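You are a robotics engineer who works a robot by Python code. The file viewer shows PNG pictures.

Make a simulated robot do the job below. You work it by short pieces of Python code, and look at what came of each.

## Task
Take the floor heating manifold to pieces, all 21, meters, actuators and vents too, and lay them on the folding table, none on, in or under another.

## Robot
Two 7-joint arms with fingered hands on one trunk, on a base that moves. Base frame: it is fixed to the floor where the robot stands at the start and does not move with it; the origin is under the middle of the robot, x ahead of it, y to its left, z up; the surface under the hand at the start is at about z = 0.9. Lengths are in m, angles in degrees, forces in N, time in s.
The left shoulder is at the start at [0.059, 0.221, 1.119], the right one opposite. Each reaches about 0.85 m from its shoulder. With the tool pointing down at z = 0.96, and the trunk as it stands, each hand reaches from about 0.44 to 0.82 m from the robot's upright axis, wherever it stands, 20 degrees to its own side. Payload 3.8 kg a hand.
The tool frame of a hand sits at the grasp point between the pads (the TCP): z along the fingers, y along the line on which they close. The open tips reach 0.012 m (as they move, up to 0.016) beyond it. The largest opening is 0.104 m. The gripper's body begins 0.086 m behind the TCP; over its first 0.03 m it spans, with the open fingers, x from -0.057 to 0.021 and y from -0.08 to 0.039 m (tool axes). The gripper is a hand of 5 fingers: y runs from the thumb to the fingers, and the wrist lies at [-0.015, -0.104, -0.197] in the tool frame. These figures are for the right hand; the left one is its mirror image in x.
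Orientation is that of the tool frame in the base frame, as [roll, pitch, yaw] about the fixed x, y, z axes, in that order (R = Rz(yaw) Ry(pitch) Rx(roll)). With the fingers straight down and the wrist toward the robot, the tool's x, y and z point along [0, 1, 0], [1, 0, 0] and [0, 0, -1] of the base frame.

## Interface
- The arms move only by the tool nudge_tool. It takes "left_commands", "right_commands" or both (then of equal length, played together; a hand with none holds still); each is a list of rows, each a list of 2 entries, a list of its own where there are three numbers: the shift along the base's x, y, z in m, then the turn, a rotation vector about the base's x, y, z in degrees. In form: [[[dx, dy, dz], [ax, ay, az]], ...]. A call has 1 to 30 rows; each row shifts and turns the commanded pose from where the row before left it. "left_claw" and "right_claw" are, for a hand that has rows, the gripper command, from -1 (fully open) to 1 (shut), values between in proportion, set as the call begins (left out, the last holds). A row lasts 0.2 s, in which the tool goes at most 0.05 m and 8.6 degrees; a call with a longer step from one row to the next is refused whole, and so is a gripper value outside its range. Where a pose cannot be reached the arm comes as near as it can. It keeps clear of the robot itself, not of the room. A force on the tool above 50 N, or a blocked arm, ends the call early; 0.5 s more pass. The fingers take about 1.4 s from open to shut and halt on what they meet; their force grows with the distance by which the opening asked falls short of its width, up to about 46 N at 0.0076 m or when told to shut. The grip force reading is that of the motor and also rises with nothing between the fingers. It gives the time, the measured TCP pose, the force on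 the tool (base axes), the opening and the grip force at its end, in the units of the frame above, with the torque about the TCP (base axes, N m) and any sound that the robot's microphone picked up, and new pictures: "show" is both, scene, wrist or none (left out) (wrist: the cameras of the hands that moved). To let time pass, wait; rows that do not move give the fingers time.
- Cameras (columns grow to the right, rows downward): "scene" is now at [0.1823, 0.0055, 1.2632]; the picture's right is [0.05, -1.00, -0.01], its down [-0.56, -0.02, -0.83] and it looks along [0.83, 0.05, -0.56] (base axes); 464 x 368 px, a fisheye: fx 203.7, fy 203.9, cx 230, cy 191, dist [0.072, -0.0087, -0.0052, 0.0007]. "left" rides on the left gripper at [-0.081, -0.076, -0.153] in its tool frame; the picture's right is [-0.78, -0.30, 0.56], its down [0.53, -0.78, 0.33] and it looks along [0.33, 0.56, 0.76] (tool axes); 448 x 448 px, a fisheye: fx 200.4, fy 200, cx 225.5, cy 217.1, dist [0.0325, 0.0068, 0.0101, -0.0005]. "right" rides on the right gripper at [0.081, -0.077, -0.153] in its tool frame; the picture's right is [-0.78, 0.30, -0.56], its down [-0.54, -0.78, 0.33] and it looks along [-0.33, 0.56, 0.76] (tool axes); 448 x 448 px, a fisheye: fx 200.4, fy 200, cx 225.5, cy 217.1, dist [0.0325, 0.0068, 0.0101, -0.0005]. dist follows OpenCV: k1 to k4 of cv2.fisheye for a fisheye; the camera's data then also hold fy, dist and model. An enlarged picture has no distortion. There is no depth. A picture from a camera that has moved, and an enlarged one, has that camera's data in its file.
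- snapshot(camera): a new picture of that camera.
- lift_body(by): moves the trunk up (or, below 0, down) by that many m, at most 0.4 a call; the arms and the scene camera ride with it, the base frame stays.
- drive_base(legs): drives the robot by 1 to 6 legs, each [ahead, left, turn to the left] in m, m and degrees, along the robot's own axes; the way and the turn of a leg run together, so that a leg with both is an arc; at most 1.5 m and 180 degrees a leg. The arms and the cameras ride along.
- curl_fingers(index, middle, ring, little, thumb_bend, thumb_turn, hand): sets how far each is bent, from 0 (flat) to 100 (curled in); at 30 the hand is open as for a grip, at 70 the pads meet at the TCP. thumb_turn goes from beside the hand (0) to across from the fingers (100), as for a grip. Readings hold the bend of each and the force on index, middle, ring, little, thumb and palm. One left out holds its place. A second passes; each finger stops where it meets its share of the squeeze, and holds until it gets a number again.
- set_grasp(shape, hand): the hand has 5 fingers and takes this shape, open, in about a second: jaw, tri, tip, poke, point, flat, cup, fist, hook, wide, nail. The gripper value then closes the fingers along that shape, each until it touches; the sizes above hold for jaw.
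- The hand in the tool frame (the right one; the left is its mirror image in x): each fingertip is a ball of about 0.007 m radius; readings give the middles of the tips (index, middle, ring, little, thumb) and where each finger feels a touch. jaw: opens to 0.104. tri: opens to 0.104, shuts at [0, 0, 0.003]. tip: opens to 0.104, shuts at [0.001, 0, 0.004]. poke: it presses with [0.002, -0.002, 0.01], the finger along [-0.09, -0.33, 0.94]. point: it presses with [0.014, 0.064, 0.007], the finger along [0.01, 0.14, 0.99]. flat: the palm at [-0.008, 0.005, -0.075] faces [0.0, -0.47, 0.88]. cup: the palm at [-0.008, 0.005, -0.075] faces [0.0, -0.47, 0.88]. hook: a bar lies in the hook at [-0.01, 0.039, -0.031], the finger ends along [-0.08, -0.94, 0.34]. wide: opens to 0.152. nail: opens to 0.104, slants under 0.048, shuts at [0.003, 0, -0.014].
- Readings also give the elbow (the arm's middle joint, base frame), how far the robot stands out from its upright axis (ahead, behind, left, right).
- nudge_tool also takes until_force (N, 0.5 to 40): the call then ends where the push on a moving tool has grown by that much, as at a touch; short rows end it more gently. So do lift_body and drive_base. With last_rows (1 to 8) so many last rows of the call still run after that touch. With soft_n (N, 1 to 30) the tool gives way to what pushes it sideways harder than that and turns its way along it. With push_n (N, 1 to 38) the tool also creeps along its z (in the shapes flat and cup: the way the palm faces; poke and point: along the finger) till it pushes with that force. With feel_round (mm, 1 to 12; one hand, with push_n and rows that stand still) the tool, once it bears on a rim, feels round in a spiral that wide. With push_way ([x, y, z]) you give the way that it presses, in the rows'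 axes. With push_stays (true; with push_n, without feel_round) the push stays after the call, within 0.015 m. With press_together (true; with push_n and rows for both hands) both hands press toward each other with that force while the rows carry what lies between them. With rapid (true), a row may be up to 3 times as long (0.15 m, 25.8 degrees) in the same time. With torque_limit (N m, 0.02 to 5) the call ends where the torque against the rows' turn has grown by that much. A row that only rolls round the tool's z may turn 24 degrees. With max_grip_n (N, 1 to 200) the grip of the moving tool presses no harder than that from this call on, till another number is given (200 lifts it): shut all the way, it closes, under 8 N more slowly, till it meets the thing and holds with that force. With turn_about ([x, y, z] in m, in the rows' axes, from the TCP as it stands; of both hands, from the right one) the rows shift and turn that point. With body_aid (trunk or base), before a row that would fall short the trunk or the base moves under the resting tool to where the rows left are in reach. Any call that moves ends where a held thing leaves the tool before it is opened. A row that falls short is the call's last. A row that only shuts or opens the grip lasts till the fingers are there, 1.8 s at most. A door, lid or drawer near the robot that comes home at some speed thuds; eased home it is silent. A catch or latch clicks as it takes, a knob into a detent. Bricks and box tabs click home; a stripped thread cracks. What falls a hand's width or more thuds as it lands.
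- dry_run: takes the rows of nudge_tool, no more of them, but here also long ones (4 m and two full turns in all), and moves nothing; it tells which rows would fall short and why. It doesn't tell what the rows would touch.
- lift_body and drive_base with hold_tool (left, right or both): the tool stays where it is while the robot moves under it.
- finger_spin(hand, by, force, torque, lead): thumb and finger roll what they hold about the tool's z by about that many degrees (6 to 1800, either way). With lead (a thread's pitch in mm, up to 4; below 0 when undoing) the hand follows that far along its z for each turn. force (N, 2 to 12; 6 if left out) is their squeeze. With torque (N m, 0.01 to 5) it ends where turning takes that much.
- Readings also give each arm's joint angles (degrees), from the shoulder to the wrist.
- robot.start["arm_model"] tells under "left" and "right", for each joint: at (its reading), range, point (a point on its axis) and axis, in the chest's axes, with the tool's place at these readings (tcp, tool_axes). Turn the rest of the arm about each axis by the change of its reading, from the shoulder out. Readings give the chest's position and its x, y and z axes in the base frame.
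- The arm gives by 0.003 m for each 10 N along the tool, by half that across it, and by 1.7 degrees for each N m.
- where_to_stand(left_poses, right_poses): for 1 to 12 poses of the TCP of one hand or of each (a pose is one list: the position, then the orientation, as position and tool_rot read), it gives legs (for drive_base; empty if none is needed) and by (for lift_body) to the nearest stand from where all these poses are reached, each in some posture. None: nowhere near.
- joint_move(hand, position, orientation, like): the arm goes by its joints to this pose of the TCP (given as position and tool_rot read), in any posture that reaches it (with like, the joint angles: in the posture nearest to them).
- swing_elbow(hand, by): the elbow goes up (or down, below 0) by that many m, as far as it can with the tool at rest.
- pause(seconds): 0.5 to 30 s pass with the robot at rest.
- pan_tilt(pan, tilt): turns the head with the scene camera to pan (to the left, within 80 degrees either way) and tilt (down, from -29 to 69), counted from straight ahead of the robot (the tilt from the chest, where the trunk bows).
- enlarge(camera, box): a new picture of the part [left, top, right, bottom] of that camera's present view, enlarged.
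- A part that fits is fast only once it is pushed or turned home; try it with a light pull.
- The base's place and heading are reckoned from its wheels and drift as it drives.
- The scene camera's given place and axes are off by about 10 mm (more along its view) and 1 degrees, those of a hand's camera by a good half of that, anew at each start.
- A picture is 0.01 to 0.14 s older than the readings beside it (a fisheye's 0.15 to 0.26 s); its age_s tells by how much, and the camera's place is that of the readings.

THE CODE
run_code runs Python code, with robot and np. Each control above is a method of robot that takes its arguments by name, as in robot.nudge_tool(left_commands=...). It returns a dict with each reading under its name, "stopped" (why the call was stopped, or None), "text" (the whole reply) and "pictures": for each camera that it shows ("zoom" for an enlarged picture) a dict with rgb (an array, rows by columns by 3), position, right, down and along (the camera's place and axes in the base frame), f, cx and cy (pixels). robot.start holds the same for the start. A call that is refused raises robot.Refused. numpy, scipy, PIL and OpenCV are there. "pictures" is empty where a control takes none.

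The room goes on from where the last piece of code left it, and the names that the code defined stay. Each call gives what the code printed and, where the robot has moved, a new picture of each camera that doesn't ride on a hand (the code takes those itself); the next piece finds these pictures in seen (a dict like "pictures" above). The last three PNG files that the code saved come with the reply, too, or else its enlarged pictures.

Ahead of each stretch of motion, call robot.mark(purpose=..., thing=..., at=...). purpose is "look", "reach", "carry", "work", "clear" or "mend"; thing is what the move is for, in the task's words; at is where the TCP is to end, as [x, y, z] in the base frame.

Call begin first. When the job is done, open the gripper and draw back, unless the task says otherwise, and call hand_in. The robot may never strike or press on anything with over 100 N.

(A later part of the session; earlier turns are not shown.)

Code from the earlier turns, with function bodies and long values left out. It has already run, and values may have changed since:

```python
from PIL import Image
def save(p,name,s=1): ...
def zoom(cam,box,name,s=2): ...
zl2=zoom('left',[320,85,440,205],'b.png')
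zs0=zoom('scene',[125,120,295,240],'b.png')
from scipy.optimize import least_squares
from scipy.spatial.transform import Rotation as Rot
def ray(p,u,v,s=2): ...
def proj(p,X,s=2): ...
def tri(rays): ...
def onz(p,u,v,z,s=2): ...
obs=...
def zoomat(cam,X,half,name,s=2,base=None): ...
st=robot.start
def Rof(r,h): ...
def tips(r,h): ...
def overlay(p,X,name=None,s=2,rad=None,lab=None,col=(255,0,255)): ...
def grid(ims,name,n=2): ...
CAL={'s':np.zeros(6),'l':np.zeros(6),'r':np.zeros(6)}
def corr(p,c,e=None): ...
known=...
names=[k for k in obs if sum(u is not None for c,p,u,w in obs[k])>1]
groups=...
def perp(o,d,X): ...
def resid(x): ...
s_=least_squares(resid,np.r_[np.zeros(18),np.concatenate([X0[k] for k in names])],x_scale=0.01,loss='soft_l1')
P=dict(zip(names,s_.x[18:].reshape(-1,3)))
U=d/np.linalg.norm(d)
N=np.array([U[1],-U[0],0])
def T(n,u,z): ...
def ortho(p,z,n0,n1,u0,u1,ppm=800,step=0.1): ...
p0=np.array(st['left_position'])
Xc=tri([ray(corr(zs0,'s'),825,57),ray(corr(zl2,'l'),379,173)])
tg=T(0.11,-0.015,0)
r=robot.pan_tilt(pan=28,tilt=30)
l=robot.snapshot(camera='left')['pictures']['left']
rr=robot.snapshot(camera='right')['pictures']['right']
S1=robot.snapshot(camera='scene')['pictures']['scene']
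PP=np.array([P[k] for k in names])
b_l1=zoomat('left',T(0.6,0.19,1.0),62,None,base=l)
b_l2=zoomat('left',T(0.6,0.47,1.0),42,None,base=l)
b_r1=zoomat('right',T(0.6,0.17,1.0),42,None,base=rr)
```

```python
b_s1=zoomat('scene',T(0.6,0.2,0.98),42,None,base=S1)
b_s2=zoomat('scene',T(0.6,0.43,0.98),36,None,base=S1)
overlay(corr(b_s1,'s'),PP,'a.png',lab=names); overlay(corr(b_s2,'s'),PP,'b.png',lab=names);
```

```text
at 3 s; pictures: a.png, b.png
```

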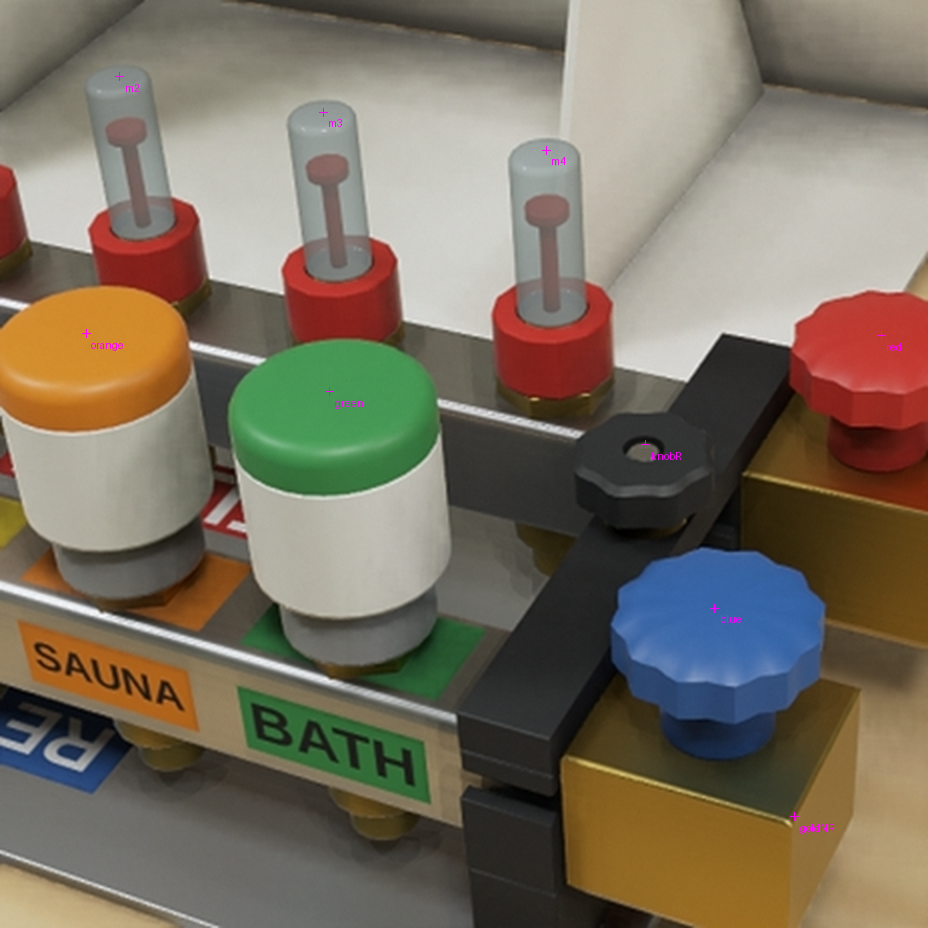

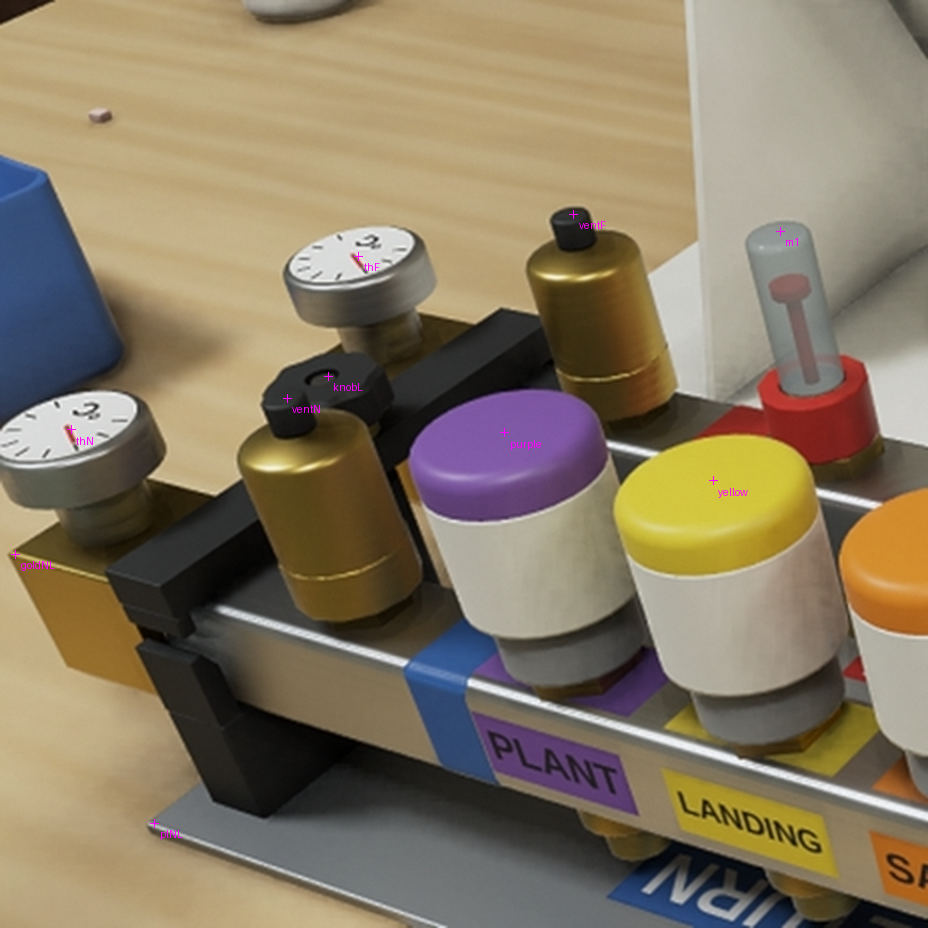

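```python
obs2={
'red':[('l',b_l1,445,116),('r',b_r1,831,428),('s',b_s1,880,340)],
'blue':[('l',b_l1,703,437),('r',b_r1,567,652),('s',b_s1,718,610)],
'knobR':[('l',b_l1,433,324),('r',b_r1,587,474),('s',b_s1,644,449)],
'green':[('l',b_l1,372,571),('r',b_r1,128,453),('s',b_s1,332,392)],
'orange':[('l',b_l1,170,654),('s',b_s1,90,336)],
'yellow':[('s',b_s2,714,482)],
'purple':[('l',b_l2,757,512),('s',b_s2,506,435)],
'm4':[('l',b_l1,177,228),('r',b_r1,519,222),('s',b_s1,544,153)],
'm3':[('l',b_l1,21,319),('r',b_r1,273,86),('s',b_s1,321,114)],
'm2':[('s',b_s1,118,79)],'m1':[('s',b_s2,776,235)],
'goldNR':[('l',b_l1,843,483),('r',b_r1,628,763),('s',b_s1,792,824)],
'goldFR':[('l',b_l1,566,162),('r',b_r1,864,534)],
'plNR':[('l',b_l1,712,596),('r',b_r1,521,792)],
'plNL':[('l',b_l2,675,718),('s',b_s2,149,826)],
'thF':[('l',b_l2,316,278),('s',b_s2,353,254)],
'thN':[('l',b_l2,363,682),('s',b_s2,68,426)],
'knobL':[('l',b_l2,439,418),('s',b_s2,324,378)],
'ventN':[('l',b_l2,540,602),('s',b_s2,286,399)],
'ventF':[('s',b_s2,572,215)],
'goldNL':[('l',b_l2,420,756),('s',b_s2,8,554)],
}
def resid2(x):
    E={c:x[6*i:6*i+6] for i,c in enumerate('slr')}; off=x[18:21]; Pn=dict(zip(names,x[21:].reshape(-1,3))); R=[]
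    Ro=Rot.from_rotvec([0,0,off[2]]).as_matrix(); to=np.array([off[0],off[1],0])
    R+=list(off/np.array([.004,.004,.006]))
    for c in 'slr':
        k=1 if c=='s' else .6
        R+=list(E[c][:3]/(0.007*k))+list(E[c][3:]/np.radians(0.7*k))
    for k in names:
        for c,p,u,w in obs[k]:
            if u is None: continue
            R+=list(perp(*ray(corr(p,c,E[c]),u,w),Ro@Pn[k]+to)/0.0006)
        for c,p,u,w in obs2.get(k,[]):
            R+=list(perp(*ray(corr(p,c,E[c]),u,w),Pn[k])/0.0005)
    for c,p,u,w,X,sg in known: R+=list(perp(*ray(corr(p,c,E[c]),u,w,1),X)/(0.0012*sg))
    for g in groups:
        z=np.array([Pn[k][2] for k in g]); R+=list((z-z.mean())/0.0005)
    return np.array(R)
s2=least_squares(resid2,np.r_[s_.x[:18],0,0,0,s_.x[18:]],x_scale=0.01,loss='soft_l1')
for i,c in enumerate('slr'): CAL[c]=s2.x[6*i:6*i+6]; print(c,CAL[c][:3]*1000,np.degrees(CAL[c][3:]))
print(s2.cost,s2.x[18:21])
P=dict(zip(names,s2.x[21:].reshape(-1,3)))
d=(P['thN']+P['thF']-P['blue']-P['red']); d[2]=0; U=d/np.linalg.norm(d); N=np.array([U[1],-U[0],0]); H0=np.degrees(np.arctan2(N[1],N[0])); print(H0)
def nu(X): return np.array([X@N,X@U,X[2]])
for k in names: print(k,nu(P[k]),[round(1000*float(np.linalg.norm(perp(*ray(corr(p,c),u,w),P[k]))),1) for c,p,u,w in obs2.get(k,[])])
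# sizes
def width(p,c,a,b,X):
    o,d1=ray(corr(p,c),*a); o,d2=ray(corr(p,c),*b); return np.linalg.norm(X-o)*np.arccos(d1@d2)
print('act',width(b_s1,'s',(230,415),(441,410),P['green']),'collar',width(b_s1,'s',(493,325),(613,320),P['m4']-[0,0,.04]),'glass',width(b_s1,'s',(510,170),(580,168),P['m4']),'knob',width(b_s1,'s',(575,460),(715,455),P['knobR']),'wheel',width(b_s1,'s',(612,620),(824,615),P['blue']),'vent',width(b_s2,'s',(238,465),(365,435),P['ventN']),'therm',width(b_s2,'s',(284,275),(425,245),P['thF']))
def zat(p,c,u,v,X,rad=0):
    o,d=ray(corr(p,c),u,v); t=(np.linalg.norm((X-o)[:2])-rad)/np.linalg.norm(d[:2]); return round((o+d*t)[2],4)
print('collar top/bottom',zat(b_s1,'s',552,305,P['m4']),zat(b_s1,'s',555,398,P['m4'],.012),'hex bottom',zat(b_s1,'s',556,418,P['m4'],.011))
print('act cap/white/grey',[zat(b_s1,'s',u,v,P['green'],r_) for u,v,r_ in[(335,495,.018),(350,618,.018),(357,665,.014),(358,680,.012),(385,840,.007)]])
print('knob bottom',zat(b_s1,'s',643,528,P['knobR'],.014),'wheel rim',zat(b_s1,'s',718,688,P['blue'],.018),zat(b_s1,'s',718,723,P['blue'],.018),zat(b_s1,'s',718,759,P['blue'],.01))
print('vent',[zat(b_s2,'s',u,v,P['ventN'],r_) for u,v,r_ in[(312,475,.013),(350,578,.013),(362,620,.013)]],'therm',[zat(b_s2,'s',u,v,P['thF'],r_) for u,v,r_ in[(358,284,.017),(368,325,.017)]])
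```

```text
s [-6.9492 -7.058  -2.5502] [-0.8603  0.413  -0.0848]
l [-3.2599 -1.074   9.558 ] [-0.0188  0.9252  0.5622]
r [ 0.2981  0.4474 -0.5114] [-0.4012  0.0578 -0.1042]
69.6746424937155 [ 0.0002 -0.0007  0.0007]
-19.1239027328187
thN [0.557  0.5275 0.9999] [0.1, 0.5]
thF [0.6524 0.5264 1.0003] [0.3, 0.7]
ventN [0.5575 0.4409 1.0243] [0.3, 0.1]
ventF [0.6529 0.4405 1.0247] [0.2]
knobL [0.6055 0.4928 0.9943] [0.2, 0.1]
knobR [0.6056 0.1645 0.9941] [0.4, 0.1, 0.3]
purple [0.5572 0.3738 1.029 ] [0.3, 0.2]
yellow [0.5568 0.3178 1.0293] [0.3]
orange [0.5574 0.2627 1.0289] [0.4, 0.4]
green [0.5572 0.2071 1.0288] [0.4, 0.6, 0.4]
blue [0.5568 0.1293 0.9997] [0.4, 0.6, 0.4]
red [0.6527 0.1293 0.9994] [0.3, 1.2, 0.6]
m1 [0.6528 0.3744 1.0298] [0.4]
m2 [0.6522 0.3178 1.0299] [0.1]
m3 [0.653  0.2628 1.0297] [0.5, 0.7, 0.1]
m4 [0.6529 0.2071 1.0299] [0.2, 0.8, 0.2]
plNL [0.521  0.5117 0.9057] [0.2, 0.3]
plNR [0.5214 0.1442 0.9057] [1.5, 0.5]
bdNR [0.9191 0.17   0.9083] []
goldNL [0.5374 0.5426 0.9718] [0.4, 0.5]
goldNR [0.5382 0.1076 0.9711] [1.3, 0.4, 0.3]
goldFR [0.634  0.1075 0.9712] [2.2, 0.2]
act 0.039727961886142284 collar 0.027466094057609726 glass 0.015217257234934046 knob 0.02868440634124964 wheel 0.03845058876346015 vent 0.0272895602378268 therm 0.0370843161988097
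collar top/bottom 0.9907 0.9732 hex bottom 0.9669
act cap/white/grey [np.float64(1.0186), np.float64(0.9886), np.float64(0.9728), np.float64(0.967), np.float64(0.9149)]
knob bottom 0.9841 wheel rim 0.9974 0.9889 0.972
vent [np.float64(1.0116), np.float64(0.9842), np.float64(0.9729)] therm [np.float64(0.9997), np.float64(0.9879)]
at 3 s; pictures: none, as the robot has not moved
```

```python
LAST={}
def keep(r):
    for k,v in r.items():
        if k not in('pictures','text'): LAST[k]=v
    return r
keep(r)
R0=np.array([[0,1,0],[1,0,0],[0,0,-1.]])
def Rt(yaw=0,pitch=0):
    # yaw from the table normal; pitch>0: fingers point forward
    return Rot.from_euler('z',H0+yaw,degrees=True).as_matrix()@Rot.from_euler('y',-pitch,degrees=True).as_matrix()@R0
def cur(h): return np.array(LAST[h+'_position']),Rof(LAST,h)
def claw(w): return float(np.clip(1-2*w/0.104,-1,1))
def track(h,wps,blend=0.03):
    p,R=cur(h); pts=[p]+[np.array(w[0],float) for w in wps]; Rs=[R]
    for w in wps: Rs.append(Rs[-1] if len(w)<2 or w[1] is None else w[1])
    from scipy.spatial.transform import Slerp
    L=[max(np.linalg.norm(pts[i+1]-pts[i]),Rot.from_matrix(Rs[i+1]@Rs[i].T).magnitude()*0.05/np.radians(8.6),1e-5) for i in range(len(wps))]
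    S=np.r_[0,np.cumsum(L)]; ss=np.linspace(0,S[-1],600)
    X=np.stack([np.interp(ss,S,[q[k] for q in pts]) for k in range(3)],1)
    if len(wps)>1 and blend>0:
        w=int(min(blend,min(L[0],L[-1])*0.9)/(S[-1]/599))
        if w>0:
            Xp=np.vstack([2*X[0]-X[w:0:-1],X,2*X[-1]-X[-2:-w-2:-1]]); X=np.stack([np.convolve(Xp[:,k],np.ones(2*w+1)/(2*w+1),'valid') for k in range(3)],1)
    return ss,X,Slerp(S,Rot.from_matrix(np.array(Rs)))
def mkrows(tr,n):
    ss,X,sl=tr; t=np.linspace(0,1,n+1); t=(0.6*t+0.4*(3*t**2-2*t**3)); s=np.clip(t*ss[-1],0,ss[-1])
    Q=np.stack([np.interp(s,ss,X[:,k]) for k in range(3)],1); Rr=sl(s)
    return [[[float(v) for v in Q[i+1]-Q[i]],[float(v) for v in np.degrees((Rr[i+1]*Rr[i].inv()).as_rotvec())]] for i in range(n)]
def plan(left=None,right=None,step=0.04,blend=0.03,nmin=1):
    tr={h:track(h,w,blend) for h,w in(('left',left),('right',right)) if w}
    n=max(nmin,max(int(np.ceil(t[0][-1]/step)) for t in tr.values()))
    return {h+'_commands':mkrows(t,min(n,30)) for h,t in tr.items()}
def brief(r,hs):
    o='t=%.1f stop=%s'%(r['t'],r['stopped'])
    for h in hs:
        Rm=Rof(r,h); yaw=(np.degrees(np.arctan2(Rm[1,1],Rm[0,1]))-H0+180)%360-180
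        o+='\n  %s nuz=%s yaw=%.1f F=%s T=%s w=%.4f gf=%.1f ff=%s'%(h,nu(np.array(r[h+'_position'])),yaw,r[h+'_ft_force'],r[h+'_torque'],r[h+'_gripper_width'],r[h+'_finger_force'],r[h+'_finger forces'])
    known_=('t:','left_','right_','trunk','robot x','stands','chest','head')
    ex=[x for x in r['text'].split('\n') if not x.startswith(known_) or 'touch' in x.split(':')[0] or 'mean' in x.split(':')[0]]
    if ex: o+='\n  '+' | '.join(ex)
    print(o)
def go(left=None,right=None,lw=None,rw=None,step=0.04,blend=0.03,nmin=1,dry=False,**kw):
    a=plan(left,right,step,blend,nmin)
    if dry: print([x for x in robot.dry_run(**a)['text'].split('\n') if 'fingertips' not in x]); return
    if lw is not None: a['left_claw']=claw(lw)
    if rw is not None: a['right_claw']=claw(rw)
    r=keep(robot.nudge_tool(**a,**kw)); brief(r,[h for h,w in(('left',left),('right',right)) if w]); return r
def rows(h,rw_,w=None,quiet=False,**kw):
    a={h+'_commands':[[[float(v) for v in d],[float(v) for v in t]] for d,t in rw_]}
    if w is not None: a[h+'_claw']=claw(w)
    r=keep(robot.nudge_tool(**a,**kw))
    if not quiet: brief(r,[h])
    return r
Z=[0,0,0]
NN,NF=0.5570,0.6528
Q={'purple':(NN,0.3738),'yellow':(NN,0.318),'orange':(NN,0.2626),'green':(NN,0.2071),'m1':(NF,0.3741),'m2':(NF,0.318),'m3':(NF,0.2627),'m4':(NF,0.2071),
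'ventN':(NN,0.4407),'ventF':(NF,0.4407),'thN':(NN,0.527),'thF':(NF,0.527),'blue':(NN,0.1293),'red':(NF,0.1293),'knobL':(0.6053,0.4928),'knobR':(0.6053,0.1645)}
robot.mark(purpose='reach',thing='purple actuator',at=list(T(*Q['purple'],1.012)))
r=keep(robot.set_grasp(shape='tip',hand='left')); print(r['left_fingertips'],r['left_bend'])
go(left=[(T(*Q['purple'],1.06),Rt(10))],dry=True)
r=go(left=[(T(*Q['purple'],1.06),Rt(10))],lw=0.062,show='wrist'); print(r['left_fingertips'],r['left_bend'],r['left_joint angles'],r['left_elbow'])
za=zoomat('left',T(*Q['purple'],1.04),85,None); overlay(corr(za,'l'),np.vstack([tips(r,'left'),T(*Q['purple'],1.029)]),'a.png')
zb=zoomat('scene',T(*Q['purple'],1.07),55,None); overlay(corr(zb,'s'),np.vstack([tips(r,'left'),T(*Q['purple'],1.029)]),'b.png');
```

```text
[[-0.0002, 0.0574, 0.0024], [0.0094, -0.0026, -0.0418], [0.025, -0.0072, -0.0512], [0.0371, -0.009, -0.0563], [-0.0004, -0.0585, 0.0021]] [31.0, 90.0, 92.0, 93.0, 30.0, 97.0]
['every row is in reach']
t=6.4 stop=None
  left nuz=[0.5593 0.3746 1.0614] yaw=9.9 F=[-0.1, -1.2, 0.1] T=[0.0, 0.02, 0.01] w=0.0609 gf=0.0 ff=[0.0, 0.1, 0.0, 0.1, 0.0, 0.0]
  left joints allow a turn about the tool's z of: [110.0, -40.0]
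[[0.0001, 0.0376, 0.0036], [0.009, -0.0031, -0.0475], [0.0253, -0.0075, -0.0549], [0.0361, -0.0076, -0.0618], [0.0002, -0.0387, 0.0032]] [46.0, 93.0, 95.0, 96.0, 47.0, 100.0] [65.7, 99.6, -34.3, 119.0, 85.0, -75.5, 34.5] [0.3063, 0.3998, 1.1625]
at 6 s; pictures: scene, a.png, b.png
```

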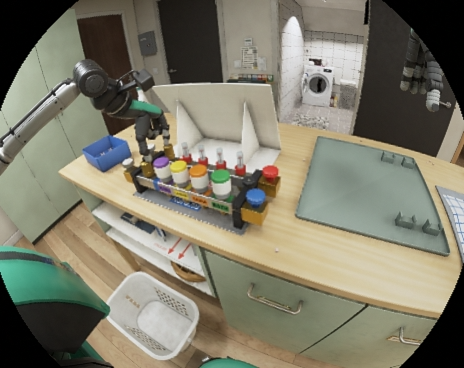

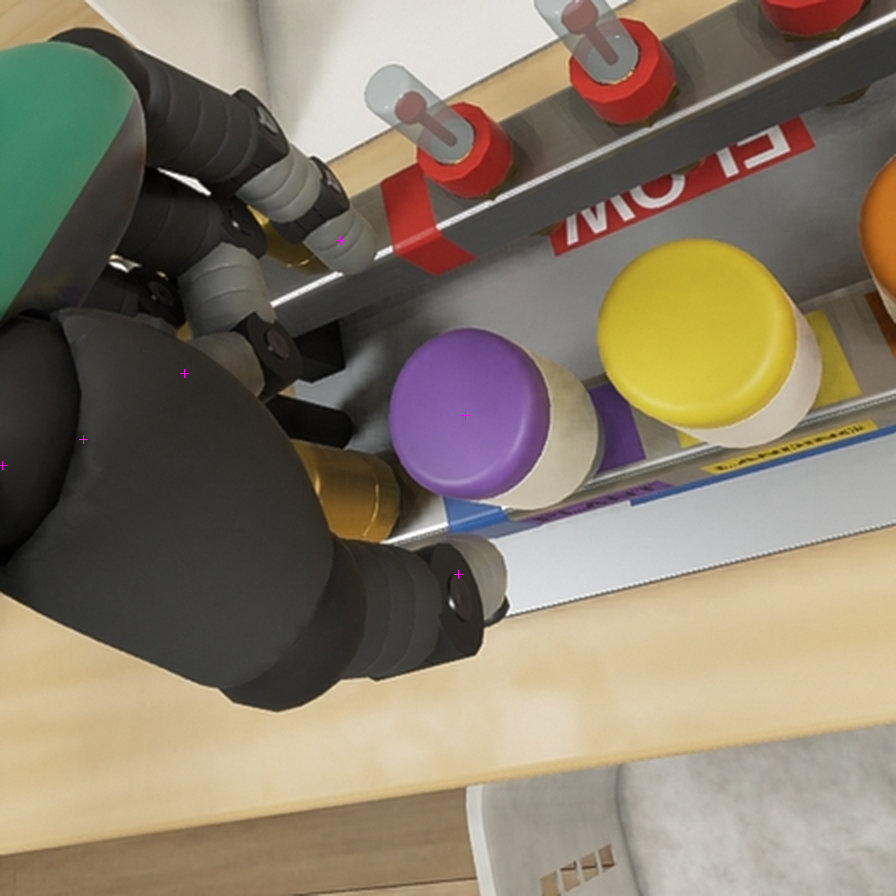

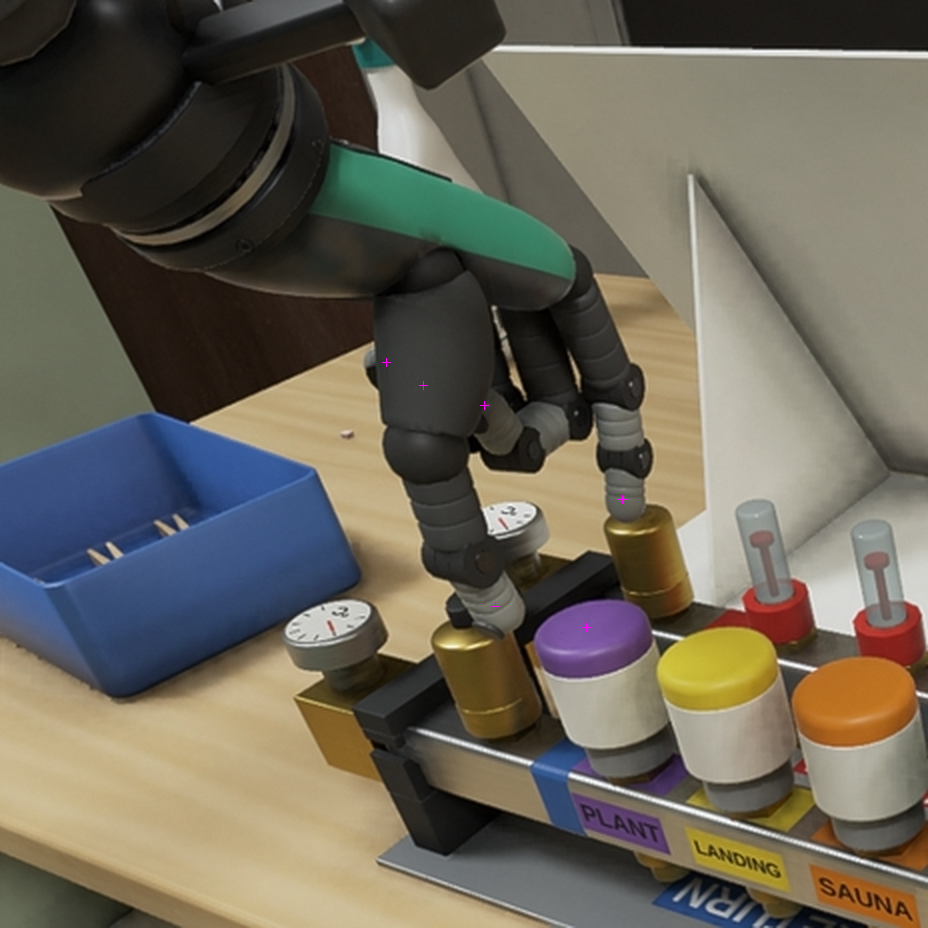

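```python
r=go(left=[(T(*Q['purple'],1.014),Rt(10))],step=0.02)
r=rows('left',[(Z,Z)],w=0,max_grip_n=25); print(r['left_fingertips'])
robot.mark(purpose='work',thing='purple actuator',at=list(T(*Q['purple'],1.03)))
r=rows('left',[([0,0,0.001],Z)]*8,until_force=8); print(r['left_fingertips'])
zb=zoomat('scene',T(*Q['purple'],1.0),35,'b.png')
```

```text
t=7.4 stop=None
  left nuz=[0.5517 0.3725 1.0134] yaw=9.8 F=[0.0, 0.2, 0.5] T=[-0.05, 0.02, 0.0] w=0.0611 gf=0.0 ff=[0.0, 0.0, 0.1, 0.0, 0.0, 0.1]
  left joints allow a turn about the tool's z of: [120.0, -50.0]
t=10.5 stop=None
  left nuz=[0.5532 0.3725 1.0134] yaw=9.8 F=[-1.6, 0.5, -0.7] T=[0.0, 0.07, -0.09] w=0.0332 gf=25.3 ff=[22.1, 0.1, 0.1, 0.1, 24.4, 0.0]
  left_mean force: [-0.35, -0.09, 0.04] | left_touch: [[0.001, 0.0276, 0.0037], -, -, -, [-0.0003, -0.0131, 0.0025]] | right_mean force: [-0.02, -0.01, 0.12] | left joints allow a turn about the tool's z of: [120.0, -50.0]
[[0.0009, 0.0303, 0.0027], [0.0096, -0.0039, -0.0563], [0.0236, -0.007, -0.0641], [0.0359, -0.0077, -0.0688], [0.0006, -0.0173, 0.0036]]
t=12.4 stop=None
  left nuz=[0.5528 0.3739 1.0213] yaw=9.9 F=[-2.0, -0.7, -1.6] T=[0.01, 0.04, -0.01] w=0.0328 gf=25.0 ff=[22.6, 0.0, 0.1, 0.0, 24.0, 0.1]
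  left_touch: [[0.0011, 0.0261, 0.0038], -, -, -, [0.0005, -0.0129, 0.0028]] | left joints allow a turn about the tool's z of: [120.0, -50.0] | heard: pop
[[0.001, 0.0296, 0.0042], [0.0085, -0.0039, -0.0585], [0.0245, -0.0042, -0.0665], [0.0369, -0.0044, -0.0694], [0.0003, -0.0181, 0.003]]
at 12 s; pictures: scene, b.png
```

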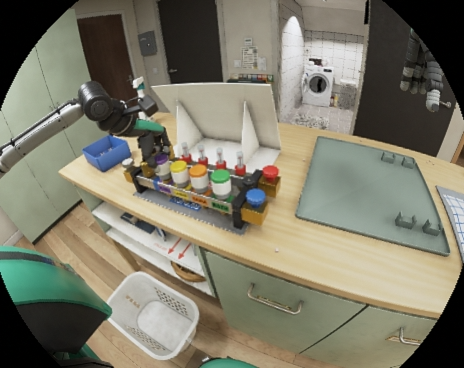

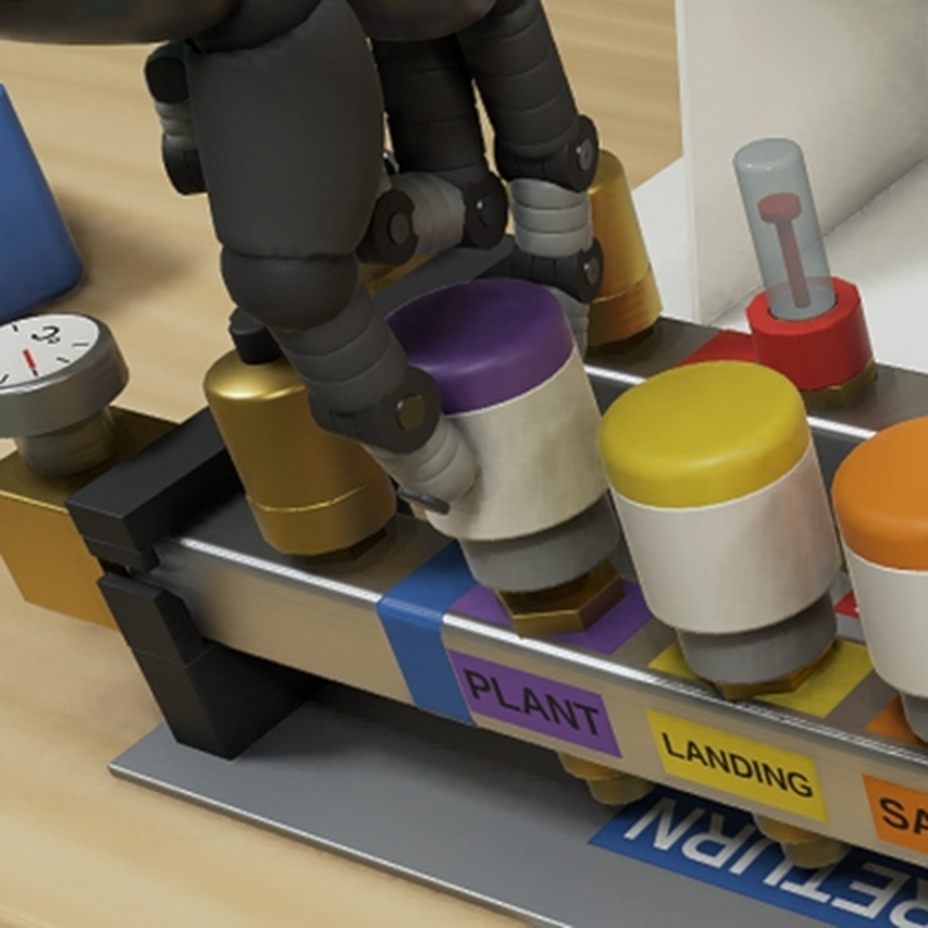

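```python
r=robot.snapshot(camera='scene'); print([k for k in r if k not in('pictures',)][:8])
CMD={'left':[T(0.5547,0.373,1.0206),Rt(10)],'right':list(cur('right'))}
def cur(h): return CMD[h][0].copy(),CMD[h][1].copy()
def meas(h): return np.array(LAST[h+'_position']),Rof(LAST,h)
def upd(a,r):
    for h in('left','right'):
        if h+'_commands' not in a: continue
        if r['stopped']: CMD[h]=list(meas(h)); continue
        for d,t in a[h+'_commands']:
            CMD[h][0]=CMD[h][0]+np.array(d); CMD[h][1]=Rot.from_rotvec(t,degrees=True).as_matrix()@CMD[h][1]
        e=np.linalg.norm(CMD[h][0]-meas(h)[0])
        if e>0.005: print('  !! cmd-meas',h,nu(CMD[h][0]-meas(h)[0]))
def go(left=None,right=None,lw=None,rw=None,step=0.04,blend=0.03,nmin=1,dry=False,**kw):
    a=plan(left,right,step,blend,nmin)
    if dry:
        o=[x for x in robot.dry_run(**a)['text'].split('\n') if 'fingertips' not in x]; print(o); return o==['every row is in reach']
    if lw is not None: a['left_claw']=claw(lw)
    if rw is not None: a['right_claw']=claw(rw)
    r=keep(robot.nudge_tool(**a,**kw)); brief(r,[h for h,w in(('left',left),('right',right)) if w]); upd(a,r); return r
def rows(h,rw_,w=None,quiet=False,**kw):
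    a={h+'_commands':[[[float(v) for v in d],[float(v) for v in t]] for d,t in rw_]}
    if w is not None: a[h+'_claw']=claw(w)
    r=keep(robot.nudge_tool(**a,**kw))
    if not quiet: brief(r,[h])
    upd(a,r); return r
def gripc(h):
    t=tips(LAST,h); return nu((t[0]+t[4])/2)
Lw=[(T(0.5547,0.373,1.075),None),(T(0.61,0.56,1.08),Rt(25)),(T(0.65,0.688,1.02),Rt(35)),(T(0.65,0.688,0.95),Rt(35))]
Rw=[(T(0.55,0.05,1.12),Rt(10)),(T(*Q['green'],1.06),Rt(10))]
ok=go(left=Lw,right=Rw,dry=True)
```

```text
['stopped', 'text', 'taken']
['every row is in reach']
at 12 s; pictures: scene
```

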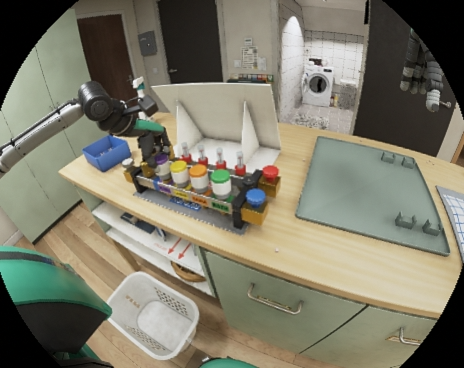

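```python
r=keep(robot.set_grasp(shape='tip',hand='right'))
robot.mark(purpose='carry',thing='purple actuator',at=list(T(0.65,0.688,0.942)))
r=rows('left',[([0,0,0.008],Z)]*3)
Lw=[(T(0.5547,0.373,1.085),None),(T(0.61,0.56,1.08),Rt(25)),(T(0.65,0.688,1.02),Rt(35)),(T(0.65,0.688,0.951),Rt(35))]
r=go(left=Lw,right=Rw,rw=0.06,blend=0.025,step=0.035)
za=zoomat('scene',T(0.557,0.374,0.98),22,'a.png')
zb=zoomat('scene',T(0.65,0.688,0.96),30,'b.png')
zc=zoomat('left',T(0.65,0.688,0.93),80,'c.png')
```

```text
t=15.1 stop=None
  left nuz=[0.5536 0.3719 1.0458] yaw=9.9 F=[0.2, 0.3, -0.6] T=[-0.01, 0.0, 0.04] w=0.0330 gf=25.0 ff=[23.3, 0.0, 0.0, 0.1, 23.2, 0.0]
  left_touch: [[-0.0024, 0.0277, 0.0041], -, -, -, [-0.0006, -0.0129, 0.0029]] | left joints allow a turn about the tool's z of: [110.0, -50.0]
t=18.3 stop=None
  left nuz=[0.6461 0.6868 0.953 ] yaw=35.1 F=[-0.6, 0.0, -1.3] T=[-0.01, -0.01, 0.0] w=0.0335 gf=25.2 ff=[22.3, 0.1, 0.1, 0.0, 22.3, 0.0]
  right nuz=[0.5571 0.2052 1.062 ] yaw=10.1 F=[0.5, -1.1, -0.6] T=[0.0, -0.01, 0.02] w=0.0620 gf=0.0 ff=[0.1, 0.0, 0.1, 0.1, 0.0, 0.0]
  left_touch: [[-0.001, 0.0271, 0.0034], -, -, -, [-0.0026, -0.0136, 0.0027]] | left joints allow a turn about the tool's z of: [20.0, -60.0] | right joints allow a turn about the tool's z of: [10.0, -60.0]
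at 18 s; pictures: scene, a.png, b.png, c.png
```

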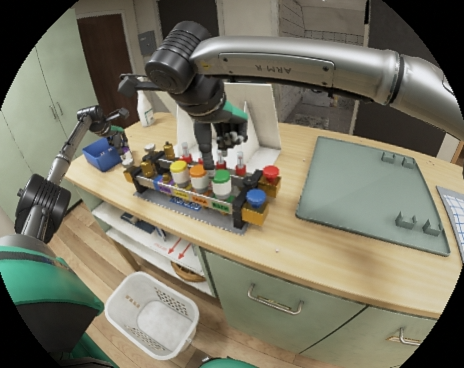

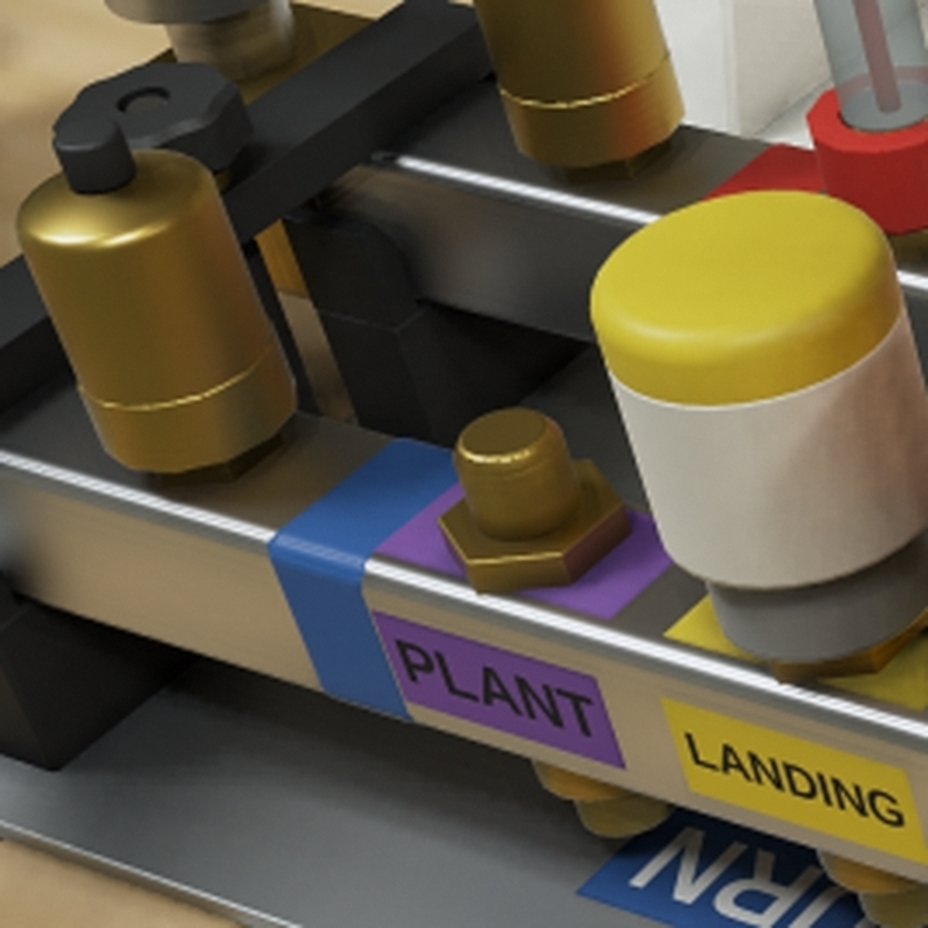

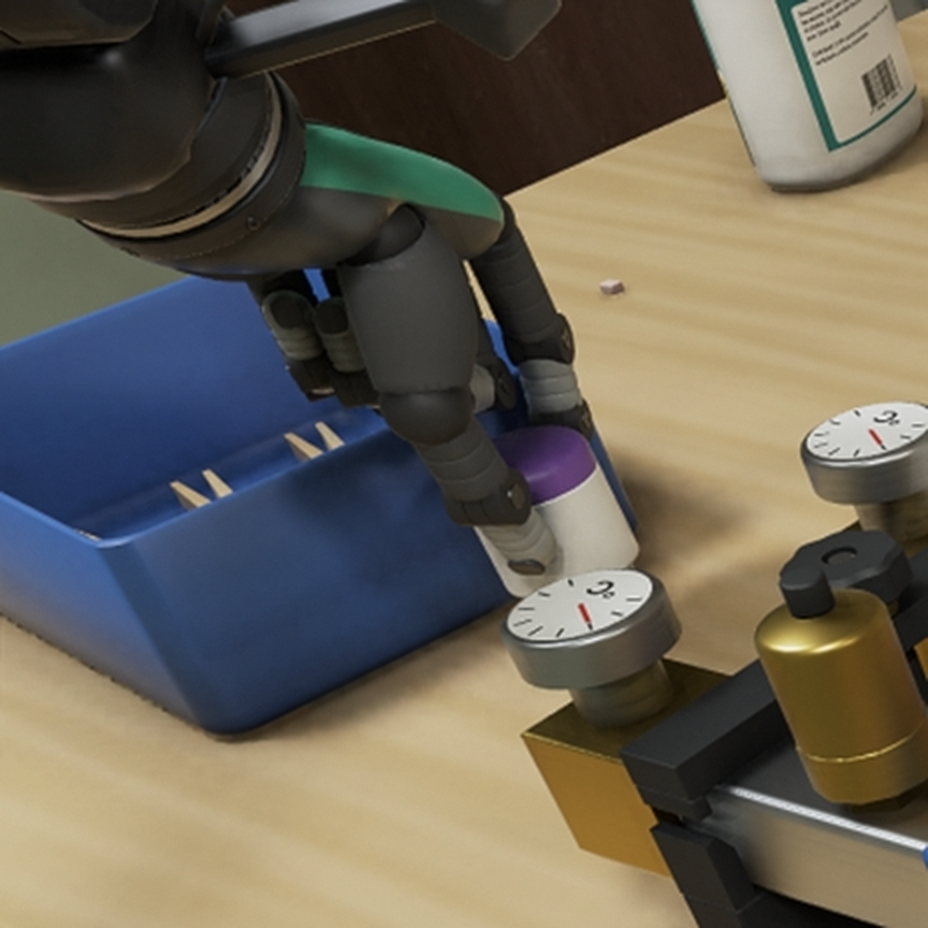

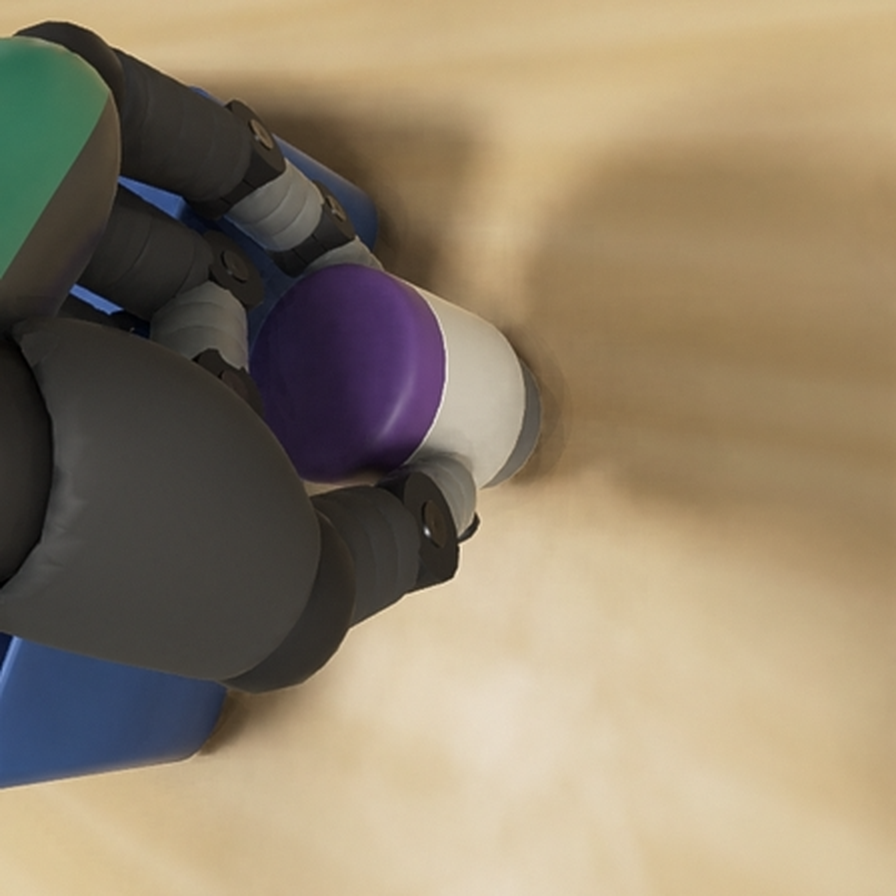

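```python
r=rows('left',[([0,0,-0.002],Z)]*8,until_force=2.5); print(r['left_fingertips'],gripc('left'))
zc=zoomat('left',T(0.65,0.688,0.93),80,'c.png')
```

```text
t=20.4 stop=stopped in row 8 (left hand): the force on the tool changed by as much as was asked; the commanded pose now lies on the row's line, as far along as the tool got
  left nuz=[0.6482 0.6881 0.9403] yaw=35.1 F=[0.9, -0.1, 0.5] T=[0.0, 0.01, 0.02] w=0.0334 gf=24.5 ff=[23.3, 0.0, 0.0, 0.0, 23.0, 0.0]
  left_touch: [[-0.0013, 0.028, 0.0045], -, -, -, [-0.0022, -0.0126, 0.0032]] | left joints allow a turn about the tool's z of: [20.0, -60.0] | stopped in row 8 (left hand): the force on the tool changed by as much as was asked; the commanded pose now lies on the row's line, as far along as the tool got
[[-0.001, 0.0294, 0.0037], [0.0085, -0.0039, -0.0585], [0.0245, -0.0042, -0.0665], [0.0369, -0.0044, -0.0694], [-0.0026, -0.0169, 0.0027]] [0.6544 0.6903 0.9371]
at 20 s; pictures: scene, c.png
```

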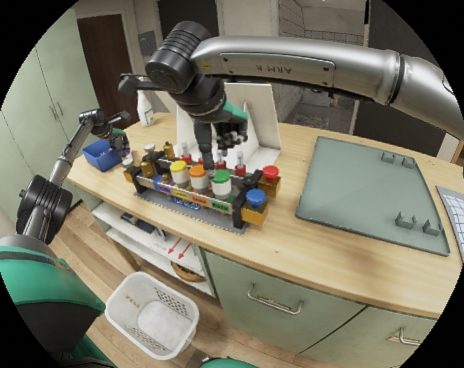

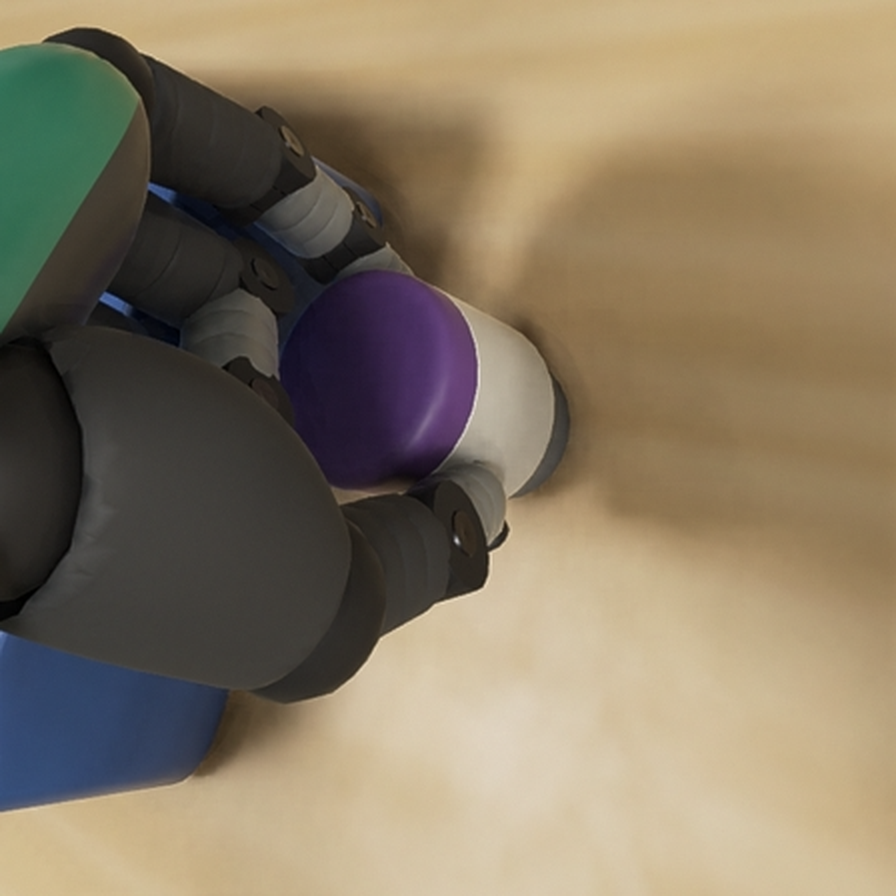

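```python
robot.mark(purpose='reach',thing='green actuator',at=list(T(*Q['green'],1.014)))
pl=cur('left')[0]
r=go(left=[(pl,None)],right=[(T(0.558,0.2071,1.014),None)],lw=0.063,step=0.012,nmin=4)
r=go(left=[(pl+[0,0,0.09],None),(T(0.58,0.58,1.075),Rt(20))],right=[(cur('right')[0],None)],rw=0,max_grip_n=25,step=0.025); print(gripc('right'))
zb=zoomat('scene',T(0.65,0.688,0.95),25,'b.png')
za=zoomat('right',T(*Q['green'],1.0),80,'a.png')
```

```text
t=21.7 stop=None
  left nuz=[0.6478 0.6881 0.9398] yaw=35.1 F=[-0.9, 0.2, 0.1] T=[-0.02, 0.01, 0.01] w=0.0677 gf=0.0 ff=[0.0, 0.0, 0.0, 0.0, 0.0, 0.0]
  right nuz=[0.5593 0.2062 1.0159] yaw=10.1 F=[-0.3, 0.8, -0.2] T=[0.01, 0.0, -0.02] w=0.0620 gf=0.0 ff=[0.1, 0.0, 0.0, 0.1, 0.1, 0.1]
  left joints allow a turn about the tool's z of: [20.0, -60.0] | right joints allow a turn about the tool's z of: [20.0, -60.0]
t=24.9 stop=None
  left nuz=[0.5833 0.5806 1.0749] yaw=19.8 F=[0.1, -0.6, 0.1] T=[0.02, -0.05, -0.03] w=0.0642 gf=0.0 ff=[0.0, 0.0, 0.1, 0.0, 0.0, 0.1]
  right nuz=[0.5586 0.207  1.0153] yaw=10.2 F=[2.8, -0.9, 0.0] T=[-0.04, -0.06, 0.02] w=0.0304 gf=25.2 ff=[26.2, 0.0, 0.0, 0.0, 23.9, 0.1]
  right_touch: [[0.0004, 0.0206, 0.0043], -, -, -, [-0.0005, -0.0189, 0.0036]] | left joints allow a turn about the tool's z of: [70.0, -70.0] | right joints allow a turn about the tool's z of: [20.0, -60.0]
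[0.5589 0.2076 1.0119]
at 25 s; pictures: scene, b.png, a.png
```

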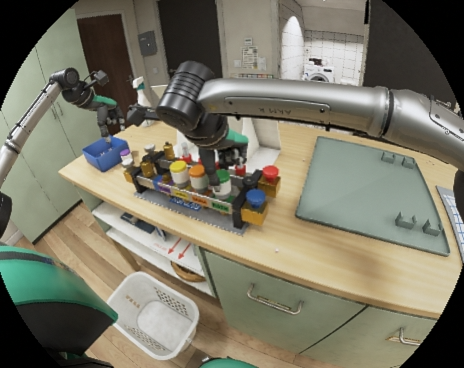

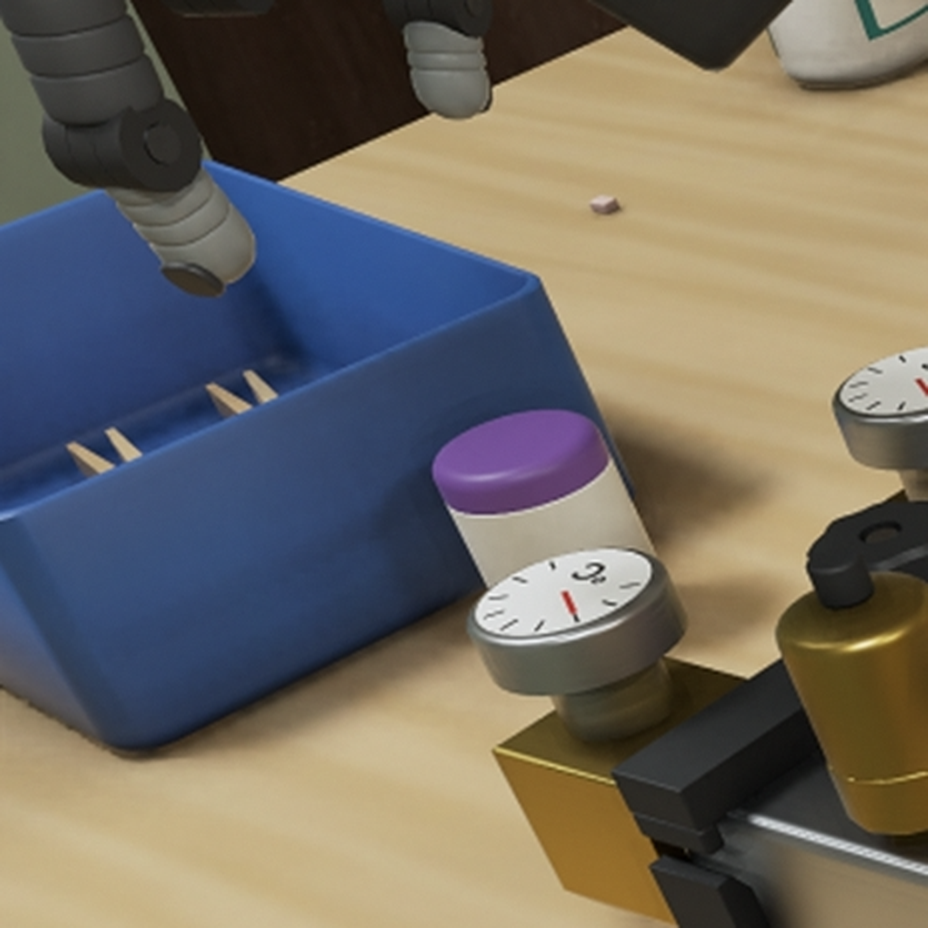

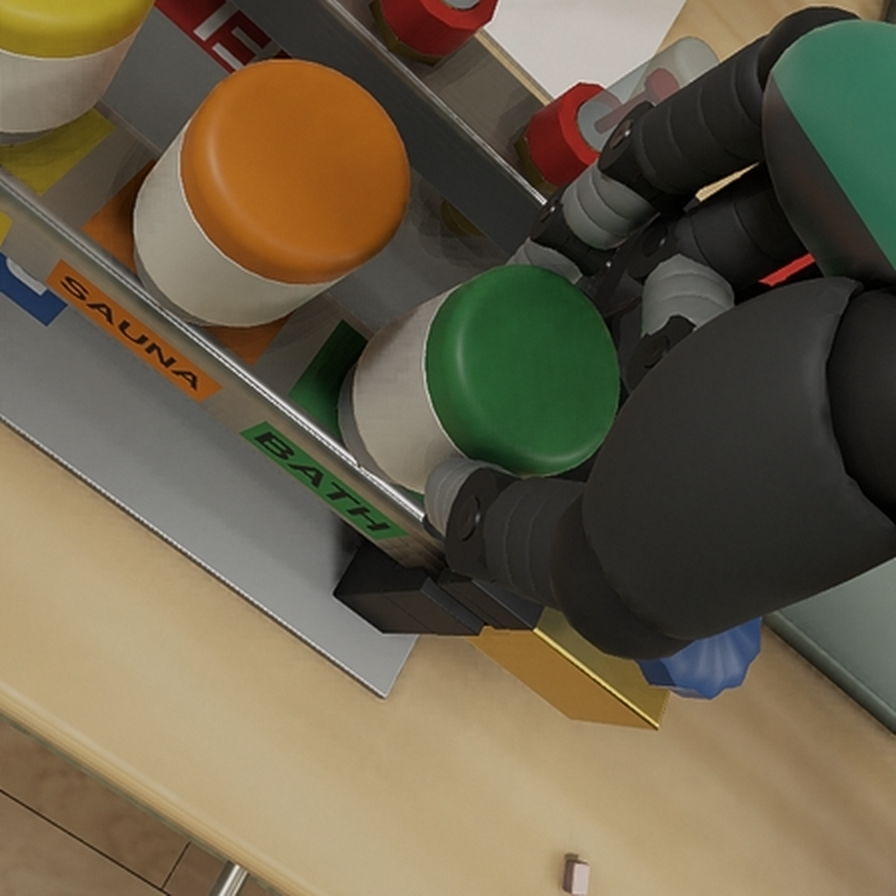

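```python
def pull(h,name,lim=14):
    robot.mark(purpose='work',thing=name,at=list(cur(h)[0]+[0,0,0.022]))
    r=rows(h,[([0,0,0.0015],Z)]*4+[([0,0,0.004],Z)]*4,until_force=lim)
    return r['stopped'] is None
def offs(h):
    t=np.array(LAST[h+'_fingertips']); return (t[0,1]+t[4,1])/2
def place_pt(h,n,u,z,yaw):
    R=Rt(yaw); return T(n,u,z)-R[:,1]*offs(h),R
PLACED={'purple':(0.654,0.690)}
zg=LAST['right_position'][2]
if pull('right','green actuator'):
    pp,Rp=place_pt('right',0.602,0.02,zg-0.073+0.008,0)
    robot.mark(purpose='carry',thing='green actuator',at=list(pp-[0,0,0.008]))
    Rw=[(T(0.558,0.2071,1.075),None),(T(0.58,0.06,1.07),Rp),(pp+[0,0,0.06],Rp),(pp,Rp)]
    Lw=[(T(0.558,0.318,1.075),Rt(5)),(T(0.5585,0.318,1.05),Rt(5))]
    if go(left=Lw,right=Rw,dry=True):
        r=go(left=Lw,right=Rw,lw=0.06,blend=0.025,step=0.03)
        za=zoomat('right',pp-[0,0,0.02],90,'a.png')
```

```text
t=27.0 stop=None
  right nuz=[0.5581 0.2062 1.0368] yaw=10.1 F=[0.0, -0.1, -1.2] T=[0.04, -0.01, 0.02] w=0.0297 gf=24.5 ff=[23.9, 0.0, 0.1, 0.0, 24.0, 0.1]
  right_touch: [[0.0008, 0.0207, 0.0039], -, -, -, [0.0015, -0.0185, 0.003]] | right joints allow a turn about the tool's z of: [20.0, -60.0] | heard: pop
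['every row is in reach']
t=29.7 stop=None
  left nuz=[0.5582 0.3168 1.0501] yaw=4.8 F=[0.2, -0.4, 0.5] T=[-0.01, -0.02, 0.01] w=0.0576 gf=0.1 ff=[0.0, 0.0, 0.1, 0.0, 0.0, 0.1]
  right nuz=[0.6001 0.0189 0.9507] yaw=0.1 F=[-0.1, 0.4, -1.1] T=[-0.01, -0.04, -0.03] w=0.0310 gf=25.3 ff=[23.3, 0.0, 0.0, 0.0, 23.3, 0.0]
  right_touch: [[0.0042, 0.0197, 0.0034], -, -, -, [-0.0005, -0.018, 0.0028]] | left joints allow a turn about the tool's z of: [110.0, -40.0] | right joints allow a turn about the tool's z of: [110.0, -60.0]
at 30 s; pictures: scene, a.png
```

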